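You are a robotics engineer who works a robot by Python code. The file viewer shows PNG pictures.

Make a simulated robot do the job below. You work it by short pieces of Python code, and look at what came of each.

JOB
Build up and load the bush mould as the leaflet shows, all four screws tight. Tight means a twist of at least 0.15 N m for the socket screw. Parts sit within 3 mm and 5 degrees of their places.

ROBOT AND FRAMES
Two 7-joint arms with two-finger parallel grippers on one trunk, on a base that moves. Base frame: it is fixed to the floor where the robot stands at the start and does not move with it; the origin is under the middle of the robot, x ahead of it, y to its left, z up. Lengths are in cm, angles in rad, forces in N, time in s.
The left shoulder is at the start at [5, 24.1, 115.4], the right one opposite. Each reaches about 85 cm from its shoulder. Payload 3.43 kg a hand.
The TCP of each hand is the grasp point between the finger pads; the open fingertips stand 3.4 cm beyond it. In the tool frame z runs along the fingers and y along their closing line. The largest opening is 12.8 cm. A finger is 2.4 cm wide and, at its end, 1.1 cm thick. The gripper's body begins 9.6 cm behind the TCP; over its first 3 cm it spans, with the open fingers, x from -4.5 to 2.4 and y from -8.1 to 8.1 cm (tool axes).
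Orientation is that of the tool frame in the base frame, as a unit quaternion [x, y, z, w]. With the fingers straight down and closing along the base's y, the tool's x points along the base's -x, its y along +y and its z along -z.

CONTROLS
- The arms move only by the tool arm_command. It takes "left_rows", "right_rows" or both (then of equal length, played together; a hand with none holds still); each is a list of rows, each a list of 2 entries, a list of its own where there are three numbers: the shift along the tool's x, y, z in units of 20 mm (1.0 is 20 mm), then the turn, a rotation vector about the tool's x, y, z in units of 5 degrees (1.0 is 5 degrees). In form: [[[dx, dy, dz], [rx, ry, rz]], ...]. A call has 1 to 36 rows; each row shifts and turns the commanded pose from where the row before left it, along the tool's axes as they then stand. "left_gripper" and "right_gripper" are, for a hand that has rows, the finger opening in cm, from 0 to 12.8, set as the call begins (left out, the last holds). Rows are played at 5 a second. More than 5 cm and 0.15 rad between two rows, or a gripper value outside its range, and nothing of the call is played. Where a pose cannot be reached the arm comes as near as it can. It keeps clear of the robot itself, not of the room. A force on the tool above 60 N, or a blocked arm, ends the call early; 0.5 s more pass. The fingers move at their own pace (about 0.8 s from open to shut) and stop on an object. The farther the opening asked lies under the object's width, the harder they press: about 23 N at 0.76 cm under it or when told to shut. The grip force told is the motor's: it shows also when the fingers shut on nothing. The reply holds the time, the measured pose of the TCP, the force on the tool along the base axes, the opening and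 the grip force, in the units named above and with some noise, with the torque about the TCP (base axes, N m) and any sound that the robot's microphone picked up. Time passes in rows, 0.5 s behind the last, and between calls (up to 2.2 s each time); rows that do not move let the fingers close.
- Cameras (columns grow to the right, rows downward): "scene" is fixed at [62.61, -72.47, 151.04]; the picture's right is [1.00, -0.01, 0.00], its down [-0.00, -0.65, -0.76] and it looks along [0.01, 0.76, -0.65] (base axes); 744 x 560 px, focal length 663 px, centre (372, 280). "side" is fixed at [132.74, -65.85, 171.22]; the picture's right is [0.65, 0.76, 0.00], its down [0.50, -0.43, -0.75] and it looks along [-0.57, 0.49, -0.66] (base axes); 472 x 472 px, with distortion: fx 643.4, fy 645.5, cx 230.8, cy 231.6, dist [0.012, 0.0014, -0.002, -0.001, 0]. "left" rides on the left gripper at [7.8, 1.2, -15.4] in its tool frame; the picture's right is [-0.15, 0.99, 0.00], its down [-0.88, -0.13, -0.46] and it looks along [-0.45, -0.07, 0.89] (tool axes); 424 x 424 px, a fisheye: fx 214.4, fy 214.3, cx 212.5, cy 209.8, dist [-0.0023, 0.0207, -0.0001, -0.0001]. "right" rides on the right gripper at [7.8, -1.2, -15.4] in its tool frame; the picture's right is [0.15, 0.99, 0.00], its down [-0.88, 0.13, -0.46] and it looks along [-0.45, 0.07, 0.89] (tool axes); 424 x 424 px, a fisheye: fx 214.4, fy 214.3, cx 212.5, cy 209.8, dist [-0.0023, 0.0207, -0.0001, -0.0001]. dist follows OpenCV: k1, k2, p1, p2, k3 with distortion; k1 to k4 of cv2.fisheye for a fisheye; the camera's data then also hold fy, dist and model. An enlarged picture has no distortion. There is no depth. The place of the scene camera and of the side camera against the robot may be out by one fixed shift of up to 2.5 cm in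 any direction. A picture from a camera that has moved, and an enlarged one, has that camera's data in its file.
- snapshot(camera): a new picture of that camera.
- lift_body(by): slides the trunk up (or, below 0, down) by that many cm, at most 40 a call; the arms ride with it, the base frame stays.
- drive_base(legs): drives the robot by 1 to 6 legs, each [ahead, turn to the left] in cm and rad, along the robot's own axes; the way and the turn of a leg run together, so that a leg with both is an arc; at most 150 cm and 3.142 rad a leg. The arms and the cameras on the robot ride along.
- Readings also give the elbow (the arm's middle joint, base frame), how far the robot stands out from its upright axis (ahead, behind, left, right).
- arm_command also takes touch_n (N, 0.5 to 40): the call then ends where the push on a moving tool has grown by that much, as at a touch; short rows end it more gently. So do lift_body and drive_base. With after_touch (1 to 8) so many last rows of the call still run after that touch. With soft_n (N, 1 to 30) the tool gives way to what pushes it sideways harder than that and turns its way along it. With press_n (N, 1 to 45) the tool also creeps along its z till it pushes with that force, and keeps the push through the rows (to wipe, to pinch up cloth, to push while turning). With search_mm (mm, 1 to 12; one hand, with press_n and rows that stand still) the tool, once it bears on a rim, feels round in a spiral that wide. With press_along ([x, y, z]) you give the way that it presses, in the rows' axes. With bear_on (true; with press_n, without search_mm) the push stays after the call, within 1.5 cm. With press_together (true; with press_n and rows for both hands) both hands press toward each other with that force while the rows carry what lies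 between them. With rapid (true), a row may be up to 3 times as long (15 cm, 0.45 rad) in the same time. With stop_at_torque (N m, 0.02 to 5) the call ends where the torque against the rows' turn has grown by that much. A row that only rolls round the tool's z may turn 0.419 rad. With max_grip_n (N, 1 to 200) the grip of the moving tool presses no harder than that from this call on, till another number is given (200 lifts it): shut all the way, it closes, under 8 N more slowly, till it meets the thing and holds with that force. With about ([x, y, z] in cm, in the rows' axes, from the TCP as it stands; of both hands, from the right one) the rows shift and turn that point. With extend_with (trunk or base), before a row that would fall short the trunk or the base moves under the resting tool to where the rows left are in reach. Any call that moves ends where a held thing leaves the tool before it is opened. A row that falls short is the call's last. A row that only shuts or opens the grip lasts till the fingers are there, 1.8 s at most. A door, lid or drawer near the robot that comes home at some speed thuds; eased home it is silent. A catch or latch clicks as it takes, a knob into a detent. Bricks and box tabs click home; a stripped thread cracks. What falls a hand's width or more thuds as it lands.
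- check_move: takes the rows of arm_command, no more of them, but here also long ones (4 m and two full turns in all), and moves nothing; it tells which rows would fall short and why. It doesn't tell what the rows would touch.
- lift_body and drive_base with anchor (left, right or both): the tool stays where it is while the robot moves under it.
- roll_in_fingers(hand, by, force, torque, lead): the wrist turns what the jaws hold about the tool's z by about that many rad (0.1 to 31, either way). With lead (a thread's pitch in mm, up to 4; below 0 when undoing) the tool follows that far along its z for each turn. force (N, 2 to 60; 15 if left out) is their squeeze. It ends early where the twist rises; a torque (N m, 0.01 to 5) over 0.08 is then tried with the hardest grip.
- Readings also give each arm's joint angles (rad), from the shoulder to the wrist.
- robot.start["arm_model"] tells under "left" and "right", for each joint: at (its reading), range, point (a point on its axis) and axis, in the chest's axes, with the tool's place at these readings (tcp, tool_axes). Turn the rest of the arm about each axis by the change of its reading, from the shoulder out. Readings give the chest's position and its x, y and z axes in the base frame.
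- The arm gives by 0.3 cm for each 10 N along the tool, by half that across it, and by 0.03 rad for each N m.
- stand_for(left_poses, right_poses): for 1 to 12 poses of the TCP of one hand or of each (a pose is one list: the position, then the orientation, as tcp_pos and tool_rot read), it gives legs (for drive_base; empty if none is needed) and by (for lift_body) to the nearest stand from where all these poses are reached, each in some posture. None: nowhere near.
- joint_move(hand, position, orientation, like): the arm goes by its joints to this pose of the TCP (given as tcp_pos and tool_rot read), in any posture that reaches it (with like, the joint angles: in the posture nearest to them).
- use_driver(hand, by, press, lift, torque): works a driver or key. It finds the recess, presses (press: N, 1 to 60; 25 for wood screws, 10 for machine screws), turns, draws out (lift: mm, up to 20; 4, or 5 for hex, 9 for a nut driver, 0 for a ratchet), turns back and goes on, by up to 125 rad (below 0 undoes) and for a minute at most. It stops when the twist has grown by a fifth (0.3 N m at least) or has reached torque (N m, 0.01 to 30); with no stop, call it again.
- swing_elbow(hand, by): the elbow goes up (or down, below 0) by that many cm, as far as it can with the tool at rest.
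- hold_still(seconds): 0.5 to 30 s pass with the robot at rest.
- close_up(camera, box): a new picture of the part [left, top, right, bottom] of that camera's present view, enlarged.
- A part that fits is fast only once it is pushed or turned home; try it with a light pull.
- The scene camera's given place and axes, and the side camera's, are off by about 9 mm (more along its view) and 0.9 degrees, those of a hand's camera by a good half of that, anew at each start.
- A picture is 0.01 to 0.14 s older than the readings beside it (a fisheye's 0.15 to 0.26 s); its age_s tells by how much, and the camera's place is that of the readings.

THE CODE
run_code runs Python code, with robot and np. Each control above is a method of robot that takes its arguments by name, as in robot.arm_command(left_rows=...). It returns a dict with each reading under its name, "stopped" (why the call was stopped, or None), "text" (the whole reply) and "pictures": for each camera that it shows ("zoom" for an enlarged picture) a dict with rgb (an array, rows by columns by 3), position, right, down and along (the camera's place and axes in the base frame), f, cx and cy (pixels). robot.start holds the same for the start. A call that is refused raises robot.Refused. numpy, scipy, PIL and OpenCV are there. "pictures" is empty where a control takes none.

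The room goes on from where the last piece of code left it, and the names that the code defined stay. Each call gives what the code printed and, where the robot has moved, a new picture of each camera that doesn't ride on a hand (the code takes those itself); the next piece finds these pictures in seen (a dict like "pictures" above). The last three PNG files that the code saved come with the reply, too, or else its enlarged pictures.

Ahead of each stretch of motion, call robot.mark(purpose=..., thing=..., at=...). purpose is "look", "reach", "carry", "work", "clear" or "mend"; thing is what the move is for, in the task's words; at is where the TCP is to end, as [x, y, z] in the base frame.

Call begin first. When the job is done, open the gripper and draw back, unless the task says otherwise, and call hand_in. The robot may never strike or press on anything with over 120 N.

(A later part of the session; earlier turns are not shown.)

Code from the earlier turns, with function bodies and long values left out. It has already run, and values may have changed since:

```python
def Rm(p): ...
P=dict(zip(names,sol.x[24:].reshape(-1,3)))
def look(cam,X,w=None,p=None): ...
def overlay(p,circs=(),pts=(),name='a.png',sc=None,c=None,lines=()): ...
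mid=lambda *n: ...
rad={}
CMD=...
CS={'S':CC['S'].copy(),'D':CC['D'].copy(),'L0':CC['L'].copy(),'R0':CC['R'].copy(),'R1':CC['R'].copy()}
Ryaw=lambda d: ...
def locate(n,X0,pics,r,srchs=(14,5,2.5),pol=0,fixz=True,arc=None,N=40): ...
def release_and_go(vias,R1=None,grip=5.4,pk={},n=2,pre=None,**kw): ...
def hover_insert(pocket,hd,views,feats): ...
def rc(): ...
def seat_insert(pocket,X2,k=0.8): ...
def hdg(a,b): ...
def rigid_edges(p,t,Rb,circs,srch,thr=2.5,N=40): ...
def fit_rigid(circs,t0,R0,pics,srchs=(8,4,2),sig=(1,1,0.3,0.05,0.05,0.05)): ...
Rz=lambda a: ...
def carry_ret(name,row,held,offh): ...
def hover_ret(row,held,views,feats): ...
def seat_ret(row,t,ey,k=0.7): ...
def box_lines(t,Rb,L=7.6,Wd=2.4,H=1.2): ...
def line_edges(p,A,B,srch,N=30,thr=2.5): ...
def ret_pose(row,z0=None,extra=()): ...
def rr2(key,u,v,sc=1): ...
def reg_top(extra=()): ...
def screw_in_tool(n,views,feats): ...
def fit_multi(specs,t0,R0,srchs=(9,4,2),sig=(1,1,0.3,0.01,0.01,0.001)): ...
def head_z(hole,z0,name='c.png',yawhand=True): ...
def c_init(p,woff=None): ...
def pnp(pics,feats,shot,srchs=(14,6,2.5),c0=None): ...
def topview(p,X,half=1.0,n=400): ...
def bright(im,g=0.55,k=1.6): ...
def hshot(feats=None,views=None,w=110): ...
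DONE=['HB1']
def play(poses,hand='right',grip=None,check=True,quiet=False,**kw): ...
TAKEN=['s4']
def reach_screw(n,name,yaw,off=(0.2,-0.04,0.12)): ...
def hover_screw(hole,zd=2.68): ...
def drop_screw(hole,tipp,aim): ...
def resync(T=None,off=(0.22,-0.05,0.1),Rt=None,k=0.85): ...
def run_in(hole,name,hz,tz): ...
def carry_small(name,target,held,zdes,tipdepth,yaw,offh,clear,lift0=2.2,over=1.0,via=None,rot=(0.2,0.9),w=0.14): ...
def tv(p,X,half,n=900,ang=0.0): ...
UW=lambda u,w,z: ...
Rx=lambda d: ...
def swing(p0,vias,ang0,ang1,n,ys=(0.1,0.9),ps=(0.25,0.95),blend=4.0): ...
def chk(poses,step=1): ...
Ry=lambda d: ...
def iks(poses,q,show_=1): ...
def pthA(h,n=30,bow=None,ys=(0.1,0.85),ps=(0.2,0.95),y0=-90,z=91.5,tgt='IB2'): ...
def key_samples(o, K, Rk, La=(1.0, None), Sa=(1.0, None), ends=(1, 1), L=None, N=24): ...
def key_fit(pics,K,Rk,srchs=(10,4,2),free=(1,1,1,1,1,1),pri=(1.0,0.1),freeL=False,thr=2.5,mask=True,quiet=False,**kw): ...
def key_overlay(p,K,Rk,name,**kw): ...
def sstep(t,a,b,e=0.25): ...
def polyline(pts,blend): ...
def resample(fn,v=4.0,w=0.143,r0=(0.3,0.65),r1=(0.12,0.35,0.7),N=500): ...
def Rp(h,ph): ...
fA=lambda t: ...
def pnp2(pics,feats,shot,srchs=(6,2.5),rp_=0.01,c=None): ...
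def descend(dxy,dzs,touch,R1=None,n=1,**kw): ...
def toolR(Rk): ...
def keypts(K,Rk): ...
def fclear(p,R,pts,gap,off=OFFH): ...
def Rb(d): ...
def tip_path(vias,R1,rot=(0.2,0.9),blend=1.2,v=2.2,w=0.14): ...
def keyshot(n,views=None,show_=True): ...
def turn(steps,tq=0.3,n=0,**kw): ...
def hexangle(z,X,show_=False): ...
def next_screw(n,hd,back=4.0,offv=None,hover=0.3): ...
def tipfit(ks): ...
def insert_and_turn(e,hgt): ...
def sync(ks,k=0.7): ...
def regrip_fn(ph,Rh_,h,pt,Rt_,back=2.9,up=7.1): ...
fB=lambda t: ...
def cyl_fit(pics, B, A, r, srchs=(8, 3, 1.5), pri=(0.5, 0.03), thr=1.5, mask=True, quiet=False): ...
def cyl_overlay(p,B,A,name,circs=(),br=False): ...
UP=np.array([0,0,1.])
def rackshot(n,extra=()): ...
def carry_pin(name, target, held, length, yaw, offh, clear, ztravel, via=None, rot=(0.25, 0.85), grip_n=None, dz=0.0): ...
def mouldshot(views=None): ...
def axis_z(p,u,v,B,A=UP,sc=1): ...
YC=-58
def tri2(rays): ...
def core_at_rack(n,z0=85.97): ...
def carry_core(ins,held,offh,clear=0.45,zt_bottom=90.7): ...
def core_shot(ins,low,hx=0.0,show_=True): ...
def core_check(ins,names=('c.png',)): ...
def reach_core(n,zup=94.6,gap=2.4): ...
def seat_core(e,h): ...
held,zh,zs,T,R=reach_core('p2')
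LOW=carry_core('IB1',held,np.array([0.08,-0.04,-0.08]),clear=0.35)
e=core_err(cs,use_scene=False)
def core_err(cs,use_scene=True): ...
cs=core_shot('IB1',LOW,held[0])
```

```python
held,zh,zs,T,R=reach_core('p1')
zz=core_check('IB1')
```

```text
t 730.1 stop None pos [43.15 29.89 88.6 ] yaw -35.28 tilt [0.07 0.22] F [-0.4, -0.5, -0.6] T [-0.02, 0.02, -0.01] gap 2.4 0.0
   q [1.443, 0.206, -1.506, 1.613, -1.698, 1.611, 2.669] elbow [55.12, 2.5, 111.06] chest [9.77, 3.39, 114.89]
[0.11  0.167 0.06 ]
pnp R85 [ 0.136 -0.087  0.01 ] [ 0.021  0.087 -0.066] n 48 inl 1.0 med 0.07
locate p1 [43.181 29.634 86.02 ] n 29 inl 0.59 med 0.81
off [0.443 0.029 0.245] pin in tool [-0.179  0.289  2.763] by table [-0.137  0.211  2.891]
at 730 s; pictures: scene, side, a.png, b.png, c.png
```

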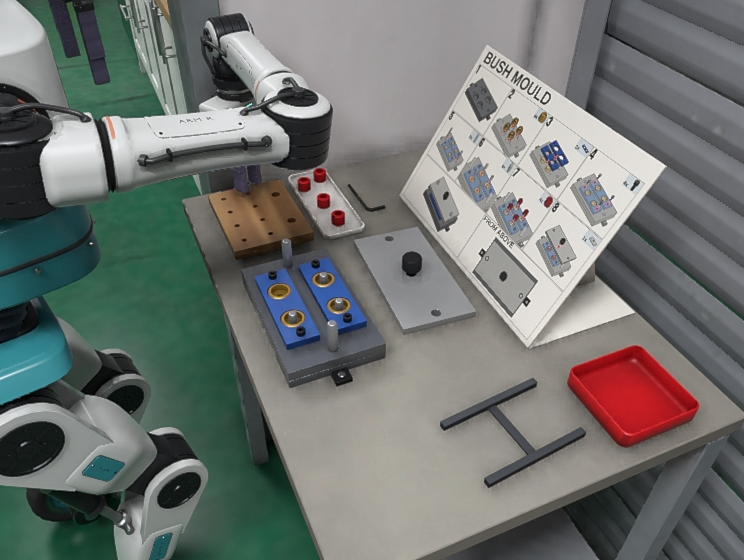

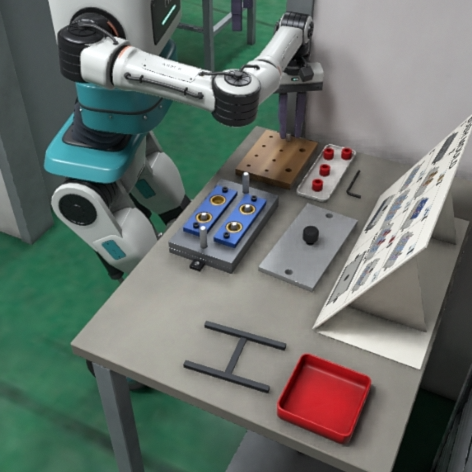

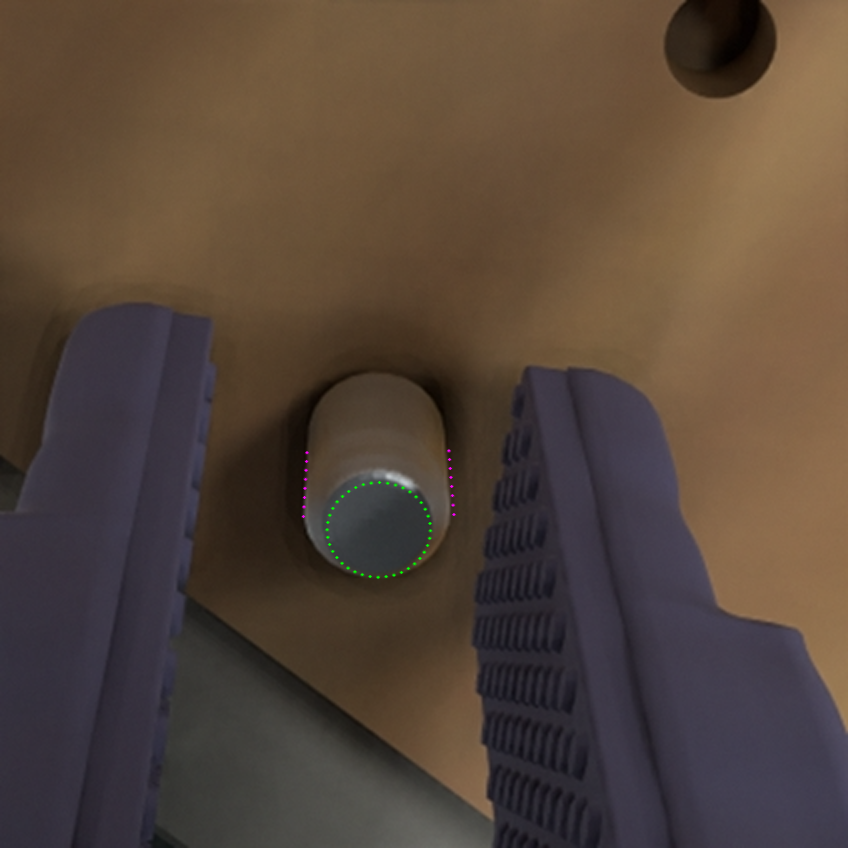

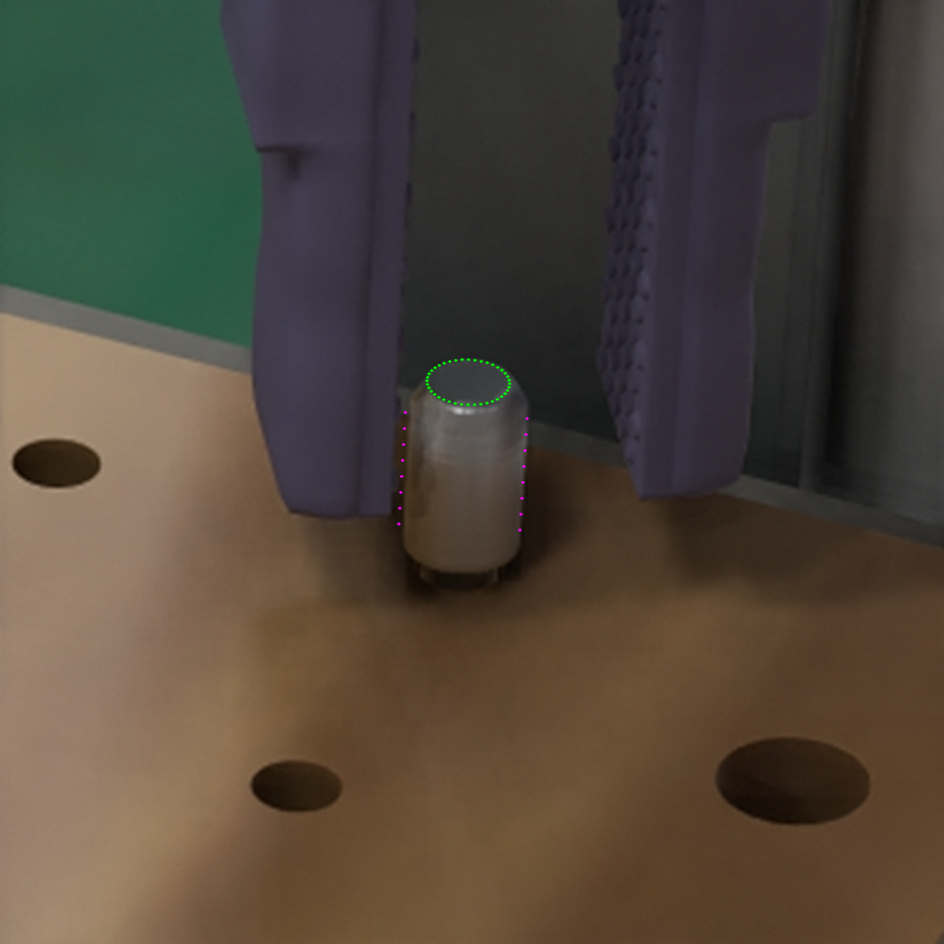

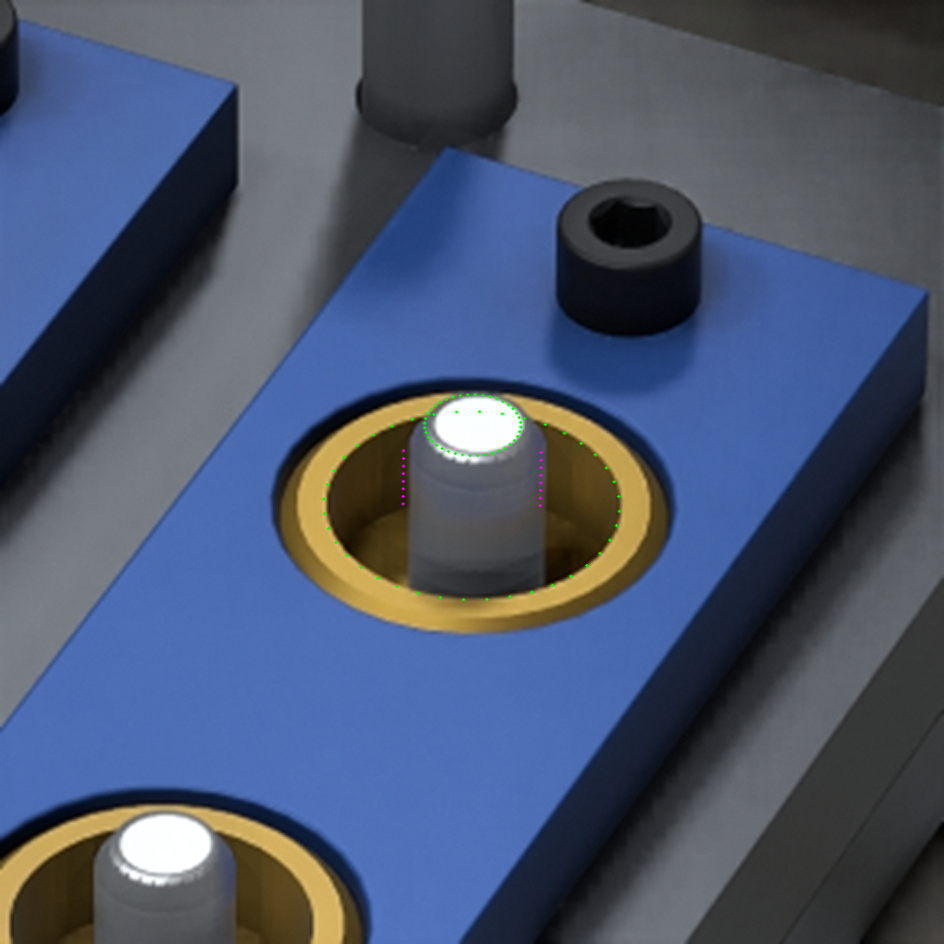

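```python
p0,R0=CMD['right'];r=play([(p0+R0@np.array([-0.11,0.24,0.16]),R0)])
held,zh,zs,T,R=core_at_rack('p1',86.02)
if abs(held[1])<0.1 and held[2]<2.72:
    held[1]=0
    LOW=carry_core('IA1',held,np.array([0.14,-0.14,0.0]),clear=0.35)
    cs=core_shot('IA1',LOW,held[0]+0.02);e=core_err(cs,use_scene=False)
```

```text
t 730.6 stop None pos [42.88 29.55 88.67] yaw -35.38 tilt [0.14 0.44] F [1.1, -0.5, -0.2] T [-0.03, 0.01, 0.01] gap 2.4 0.2
   q [1.442, 0.209, -1.508, 1.627, -1.7, 1.611, 2.677] elbow [55.47, 2.21, 110.9] chest [9.77, 3.38, 114.89]
pnp R86 [-0.305 -0.001 -0.323] [-0.021 -0.11   0.151] n 64 inl 0.98 med 0.07
locate p1 [43.176 29.609 86.02 ] n 29 inl 0.62 med 0.72
off [0.542 0.061 0.372] pin in tool [-0.115  0.154  2.731] by table [-0.084  0.054  2.859]
at 731 s; pictures: scene, side, a.png, b.png
```

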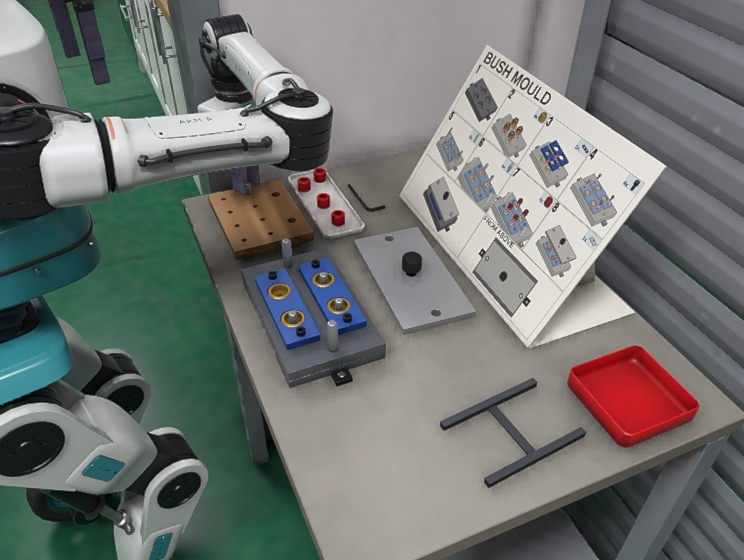

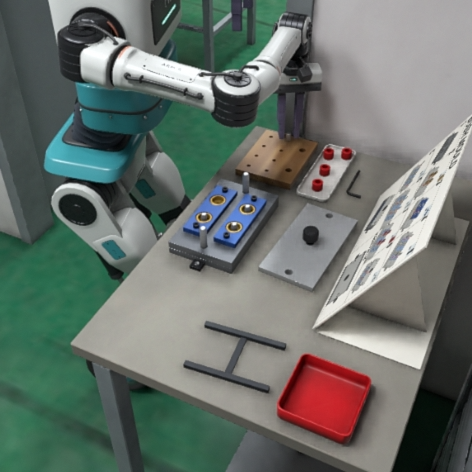

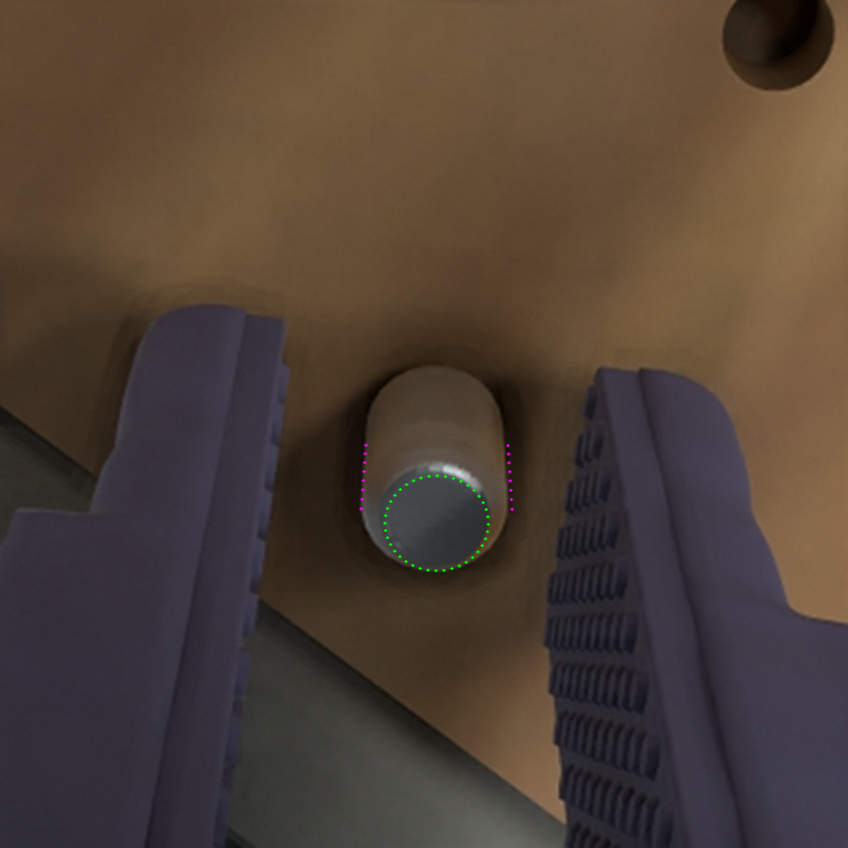

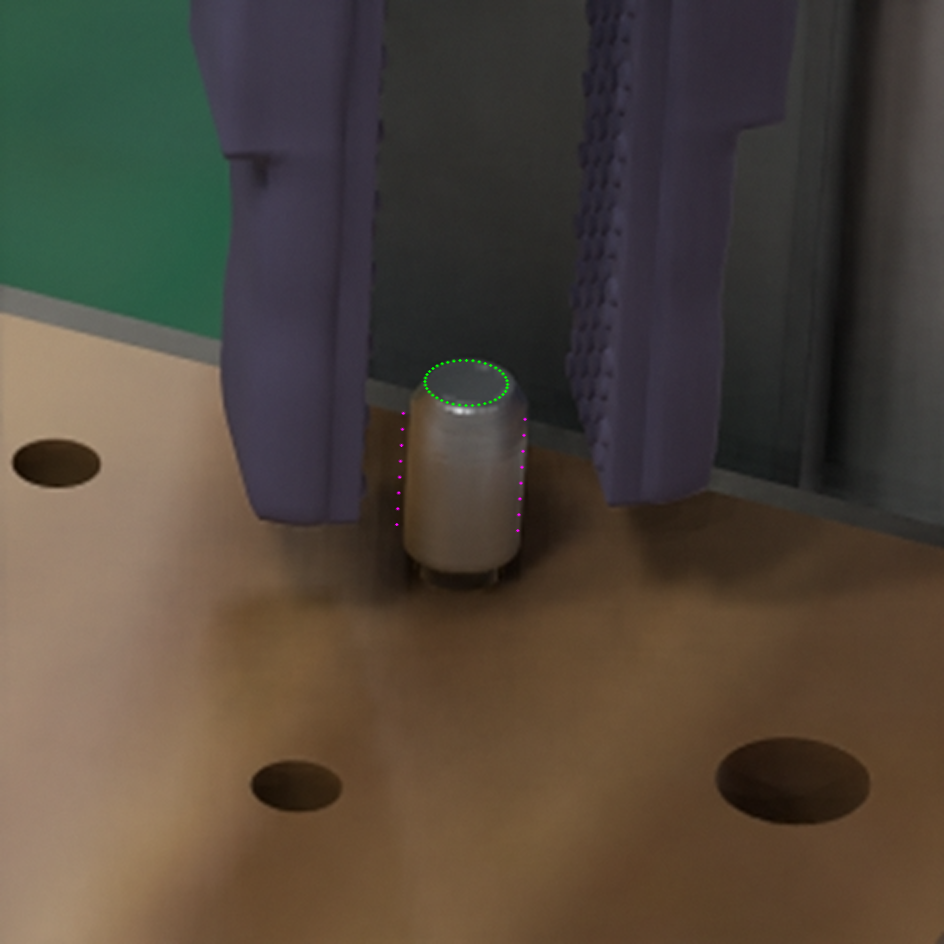

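```python
held,zh,zs,T,R=core_at_rack('p1',86.02)
if abs(held[1])<0.12 and held[2]<2.76:
    held[1]=0
    LOW=carry_core('IA1',held,np.array([0.14,-0.14,0.0]),clear=0.35)
    cs=core_shot('IA1',LOW,held[0]+0.04);e=core_err(cs,use_scene=False)
```

```text
pnp R87 [-0.305 -0.001 -0.323] [-0.018 -0.109  0.153] n 64 inl 0.98 med 0.06
locate p1 [43.174 29.609 86.02 ] n 30 inl 0.6 med 0.74
off [0.542 0.061 0.372] pin in tool [-0.117  0.156  2.731] by table [-0.083  0.054  2.859]
at 731 s; pictures: a.png, b.png
```

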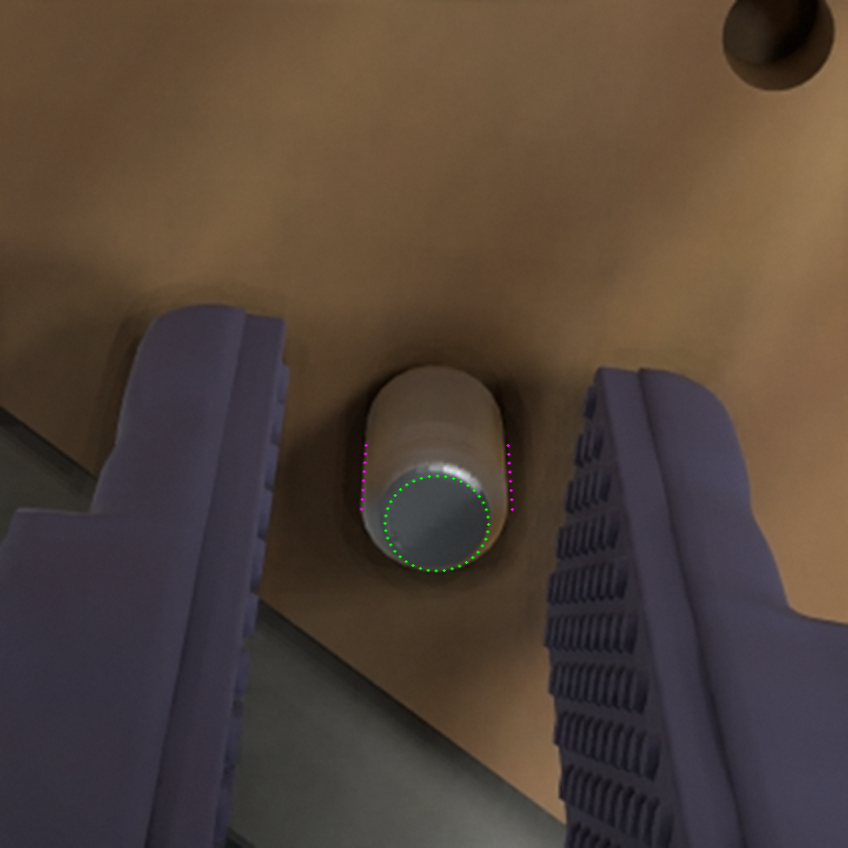

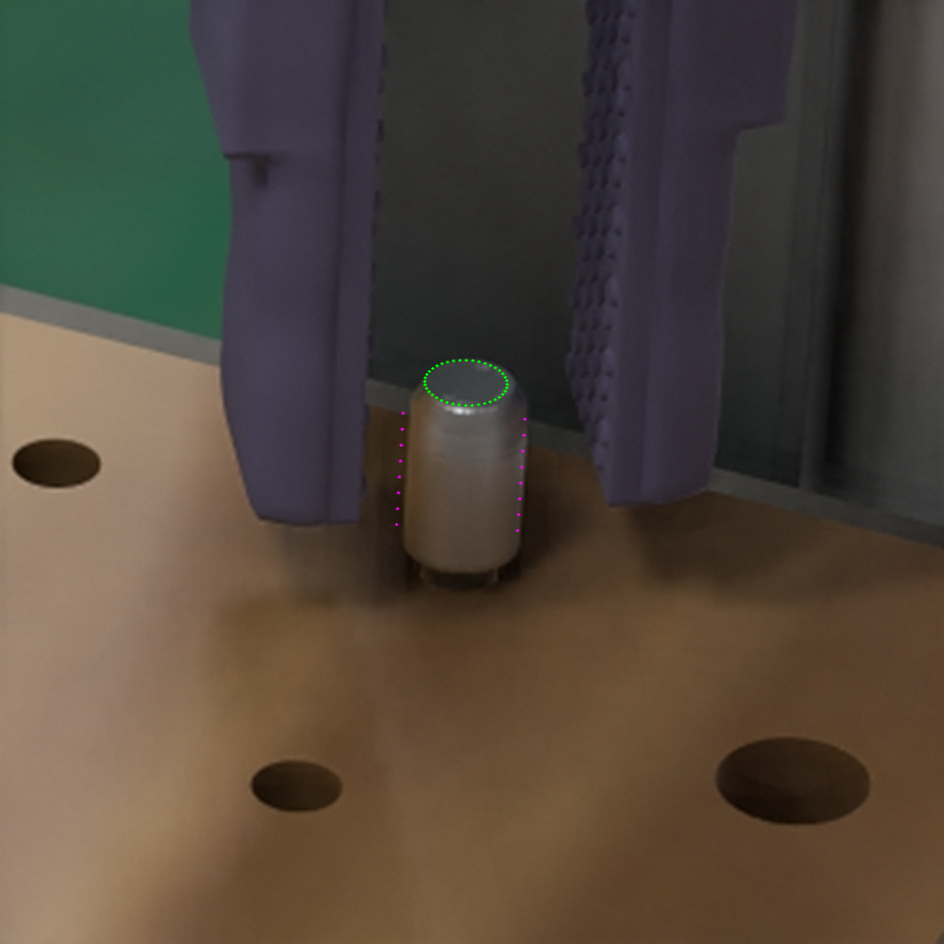

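```python
held=np.array([-0.03,0,2.63])
LOW=carry_core('IA1',held,np.array([0.14,-0.14,0.0]),clear=0.35)
cs=core_shot('IA1',LOW,held[0]);e=core_err(cs,use_scene=False)
```

```text
t 734.8 stop None pos [51.61  0.45 91.48] yaw -35.38 tilt [0.14 0.44] F [0.3, -0.8, -0.2] T [0.05, 0.01, -0.04] gap 1.09 14.5
   q [1.342, 1.278, -1.337, 2.367, -1.609, 1.623, 2.347] elbow [54.46, -29.28, 113.45] chest [9.72, 3.29, 115.39]
15 [-0.026 -0.047  0.037]
pnp R88 [0.15  0.021 0.105] [ 2.619 -0.804 -3.134] n 253 inl 0.95 med 0.2
off [ 0.203 -0.112 -0.094] tilt [0.36  0.384]
bottom by tool [0.099 0.067 0.256]
cyl d [-0.001 -0.001] lean [-0.38 -0.41] [(24, 1.0, -0.08)]
err [0.099 0.066 0.256]
at 735 s; pictures: scene, side, a.png, b.png, c.png
```

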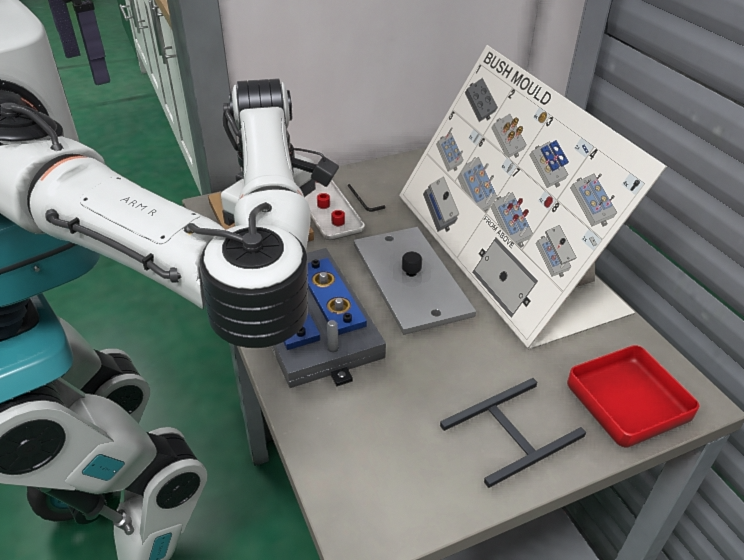

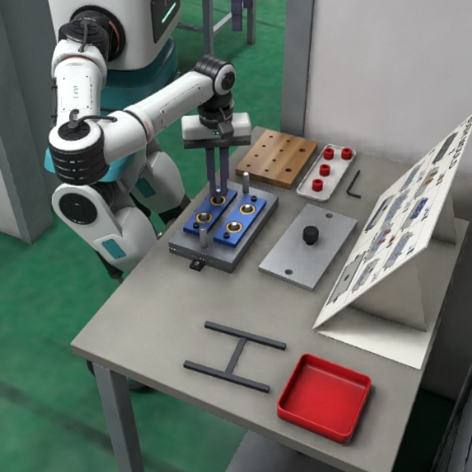

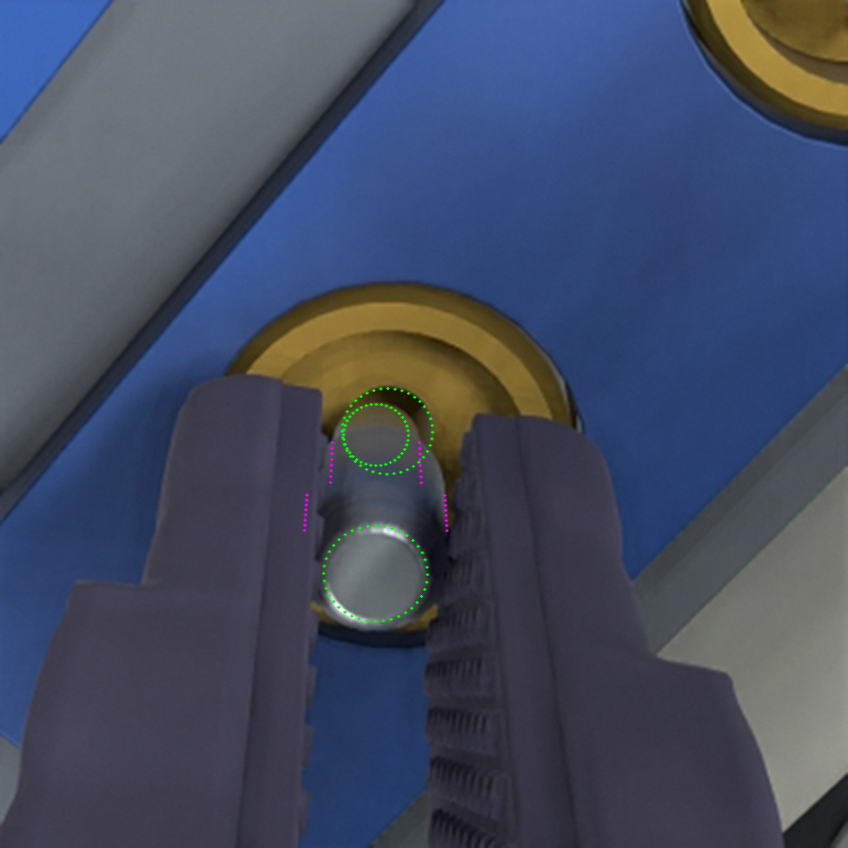

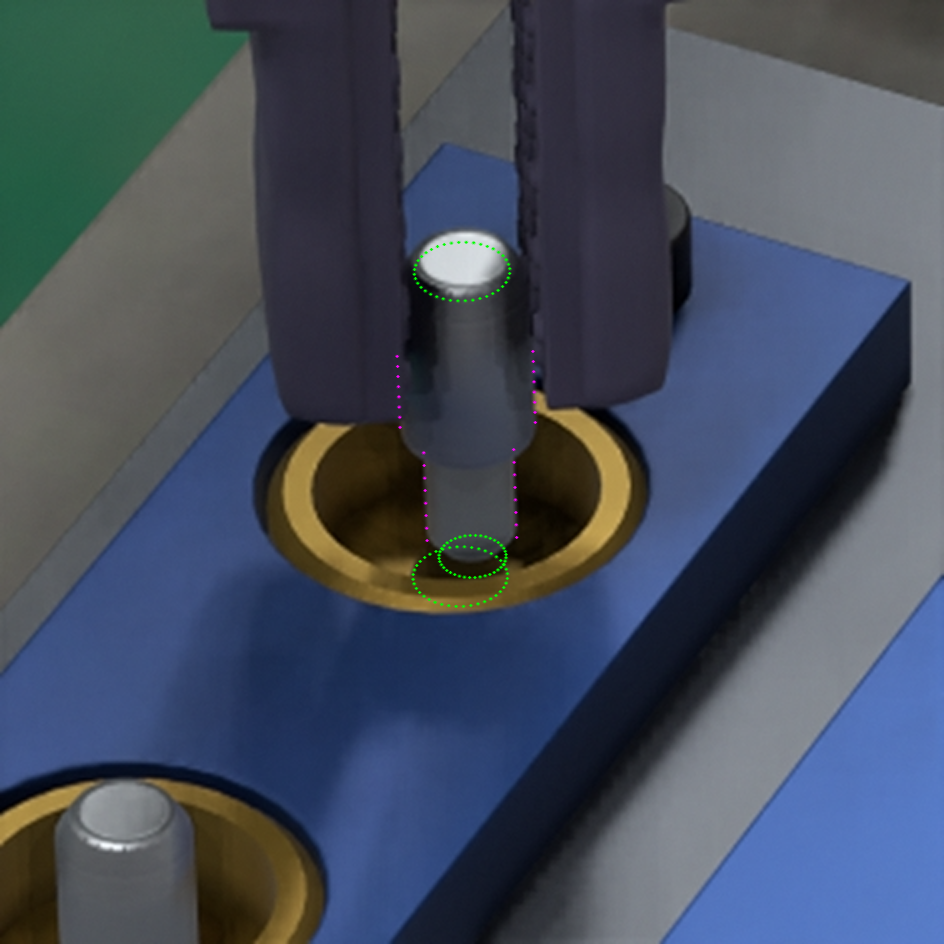

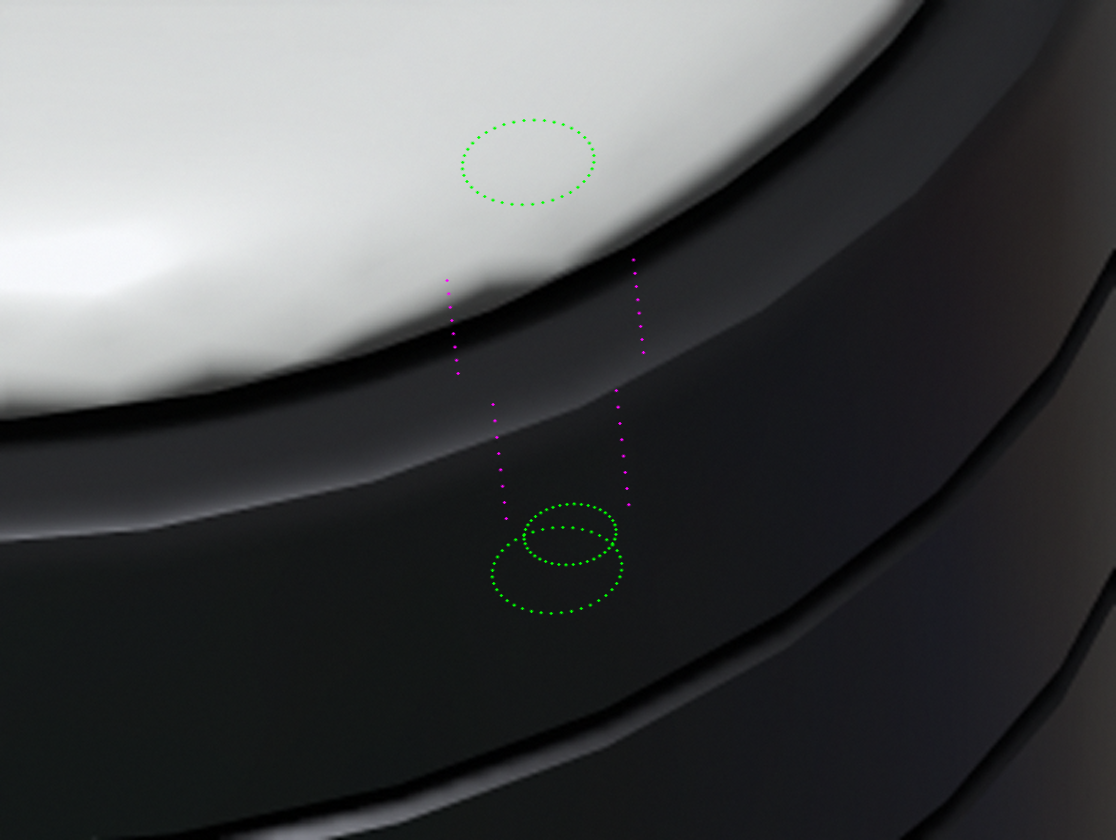

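```python
r=seat_core(np.array([0.105,0.045,0]),0.36);cs=core_shot('IA1',LOW-0.1,held[0]+0.03)
zr=look('side',mid('r3','r4')+[0,2,0],w=100);zr['shot']='D';overlay(zr,[(P[n],rad[n]) for n in('r1','r2','r3','r4')],name='c.png',c=CS['D'])
```

```text
t 737.2 stop None pos [51.46  0.41 89.79] yaw -35.38 tilt [0.14 0.44] F [0.6, -0.1, -0.3] T [0.01, 0.01, -0.01] gap 1.09 14.4
   q [1.3, 1.281, -1.361, 2.37, -1.663, 1.587, 2.349] elbow [54.2, -29.55, 112.67] chest [9.72, 3.29, 115.39]
went 1.69 [-0.071 -0.042  0.137]
pnp R89 [ 0.038 -0.08   0.092] [ 5.252 -3.361 -2.994] n 296 inl 0.96 med 0.17
off [ 0.18  -0.149  0.024] tilt [0.443 0.415]
bottom by tool [ 0.003 -0.029 -1.316]
at 737 s; pictures: scene, side, a.png, b.png, c.png
```

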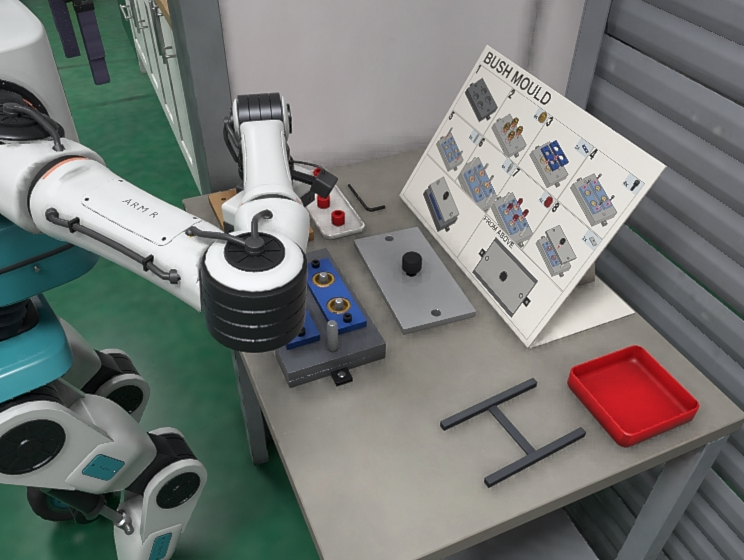

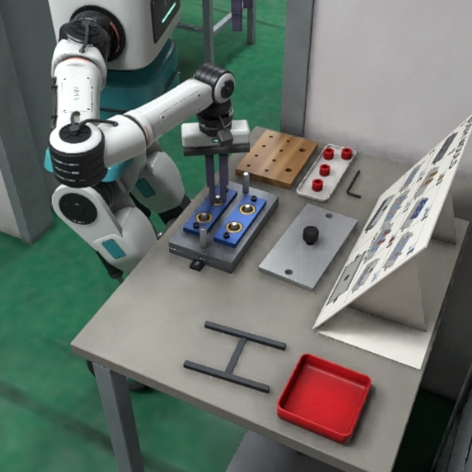

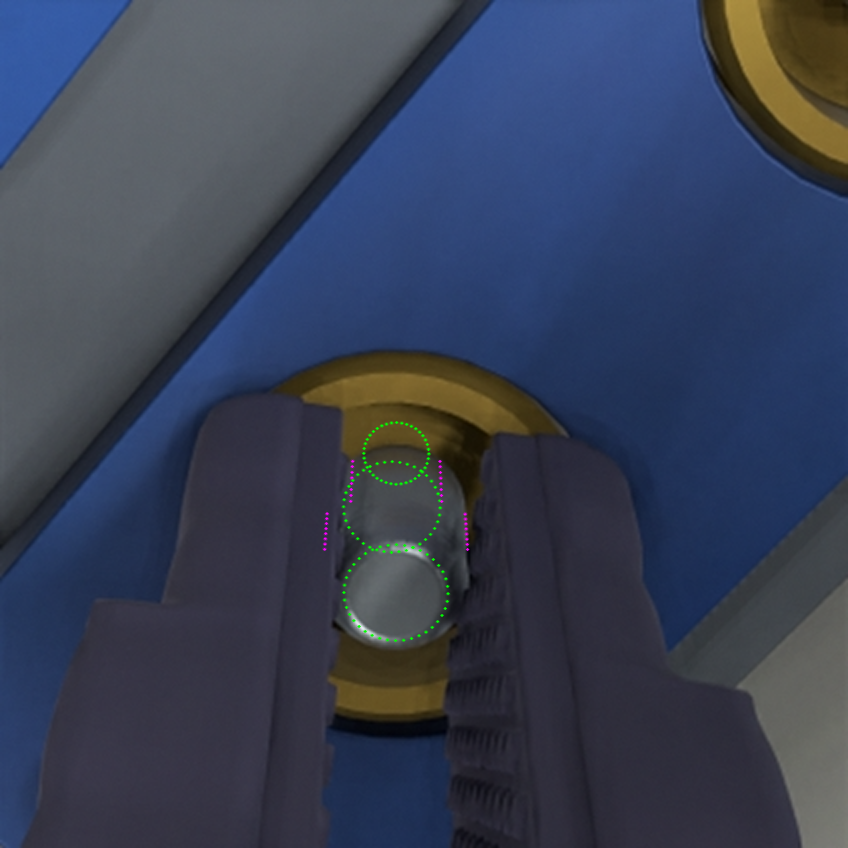

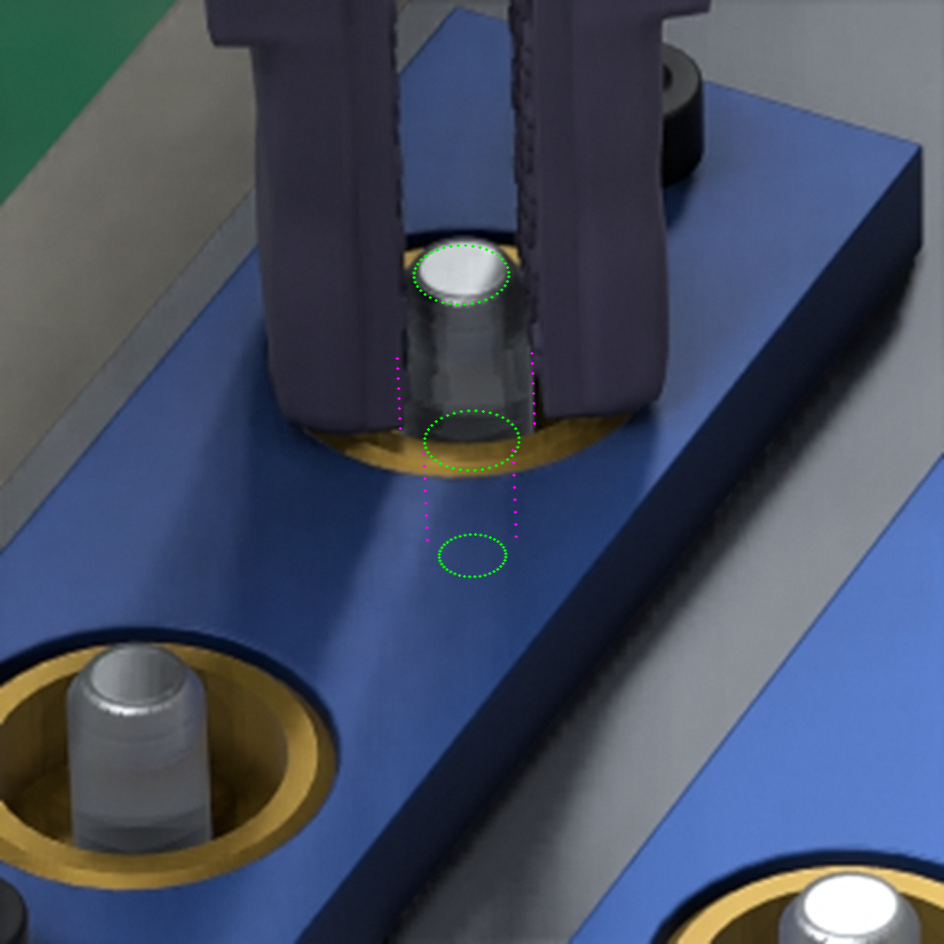

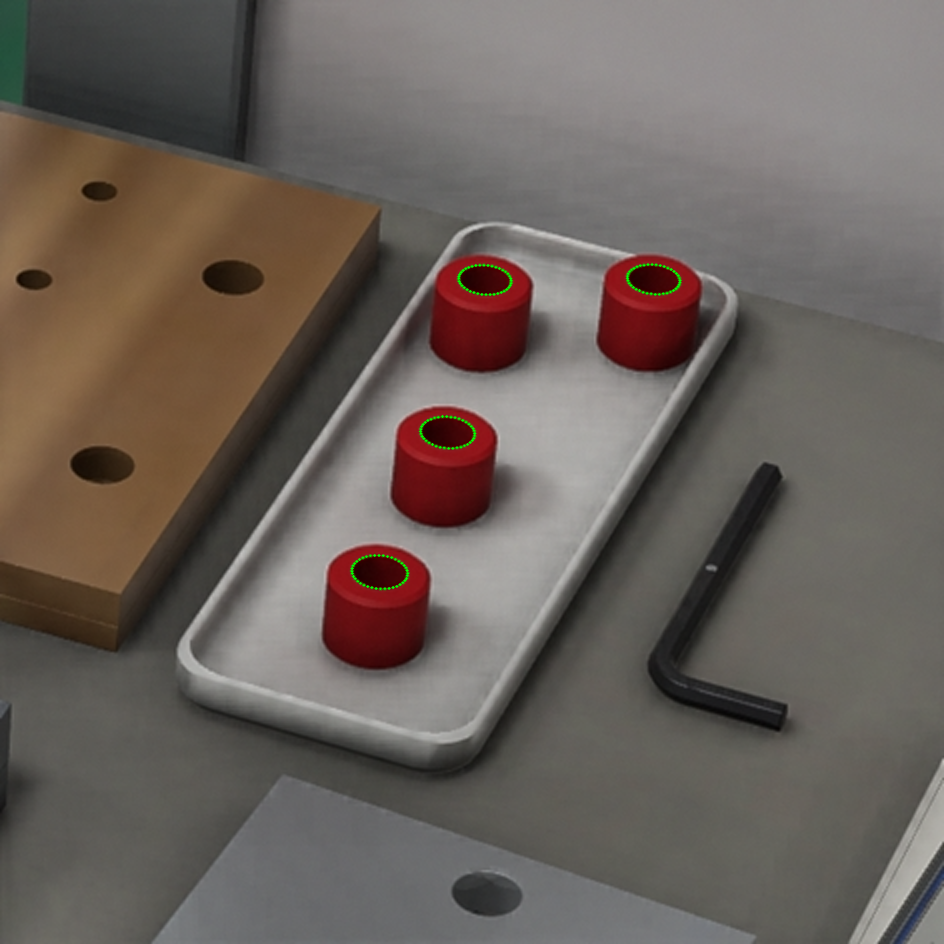

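```python
ZR=84.51;OFFT=np.array([0.26,-0.05,0.1])
def reach_red(n,yaw,zup=94.4,gap=3.5,depth=0.9,rot=(0.25,0.8),zend=None):
    gp=np.r_[P[n][:2],ZR+3.4-depth]-OFFT;p0=CMD['right'][0]
    robot.mark(purpose='reach',thing='red bush',at=list(map(float,gp)))
    r=release_and_go([np.r_[p0[:2],zup+0.3],np.r_[gp[:2],zend or zup],gp],Ryaw(yaw),grip=gap,pk=dict(blend=[2.2,4.0],rot=rot,vend=0.4));print(rc())
    return red_at_tray(n)
def red_at_tray(n):
    p,sh,T,R=hshot([k for k in('r1','r2','r3','r4','lH1','IA1','IB1') if k not in DONE and k not in TAKEN],[P[n],P['lH1'],mid('r1','r3')],w=110)
    zh=look('right',P[n]-[0,0,0.5],w=71,p=p);zh['shot']=sh;zs=look('side',P[n]-[0,0,0.8],w=50);zs['shot']='D'
    B=locate(n,P[n],[zh],0.65,srchs=(10,4,2),pol=1)
    held=R.T@(B-T);print('off',T-CMD['right'][0],'red in tool',held)
    for z,nm in((zh,'a.png'),(zs,'b.png')):
        z['rng']=[(-1.7,-0.3,1.2)];cyl_overlay(z,B,UP,nm,[(B,0.65),(B-[0,0,2.0],1.2)])
    return held,zh,zs,T,R
held,zh,zs,T,R=reach_red('r4',YC)
zz=core_check('IA1')
```

```text
t 740.8 stop None pos [59.43 22.59 86.98] yaw -35.38 tilt [0.14 0.44] F [-0.3, 0.1, -0.6] T [0.0, 0.0, 0.01] gap 3.5 0.0
   q [1.386, 0.539, -1.438, 1.51, -1.733, 1.592, 2.225] elbow [58.65, -7.78, 109.9] chest [9.76, 3.33, 114.93]
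[-0.017  0.012  0.07 ]
pnp R90 [-0.021 -0.123 -0.101] [ 0.01   0.02  -0.081] n 47 inl 1.0 med 0.22
locate r4 [59.72  22.529 84.509] n 40 inl 1.0 med 0.27
off [ 0.273 -0.124  0.141] red in tool [-0.04  -0.047  2.543]
at 741 s; pictures: scene, side, a.png, b.png, c.png
```

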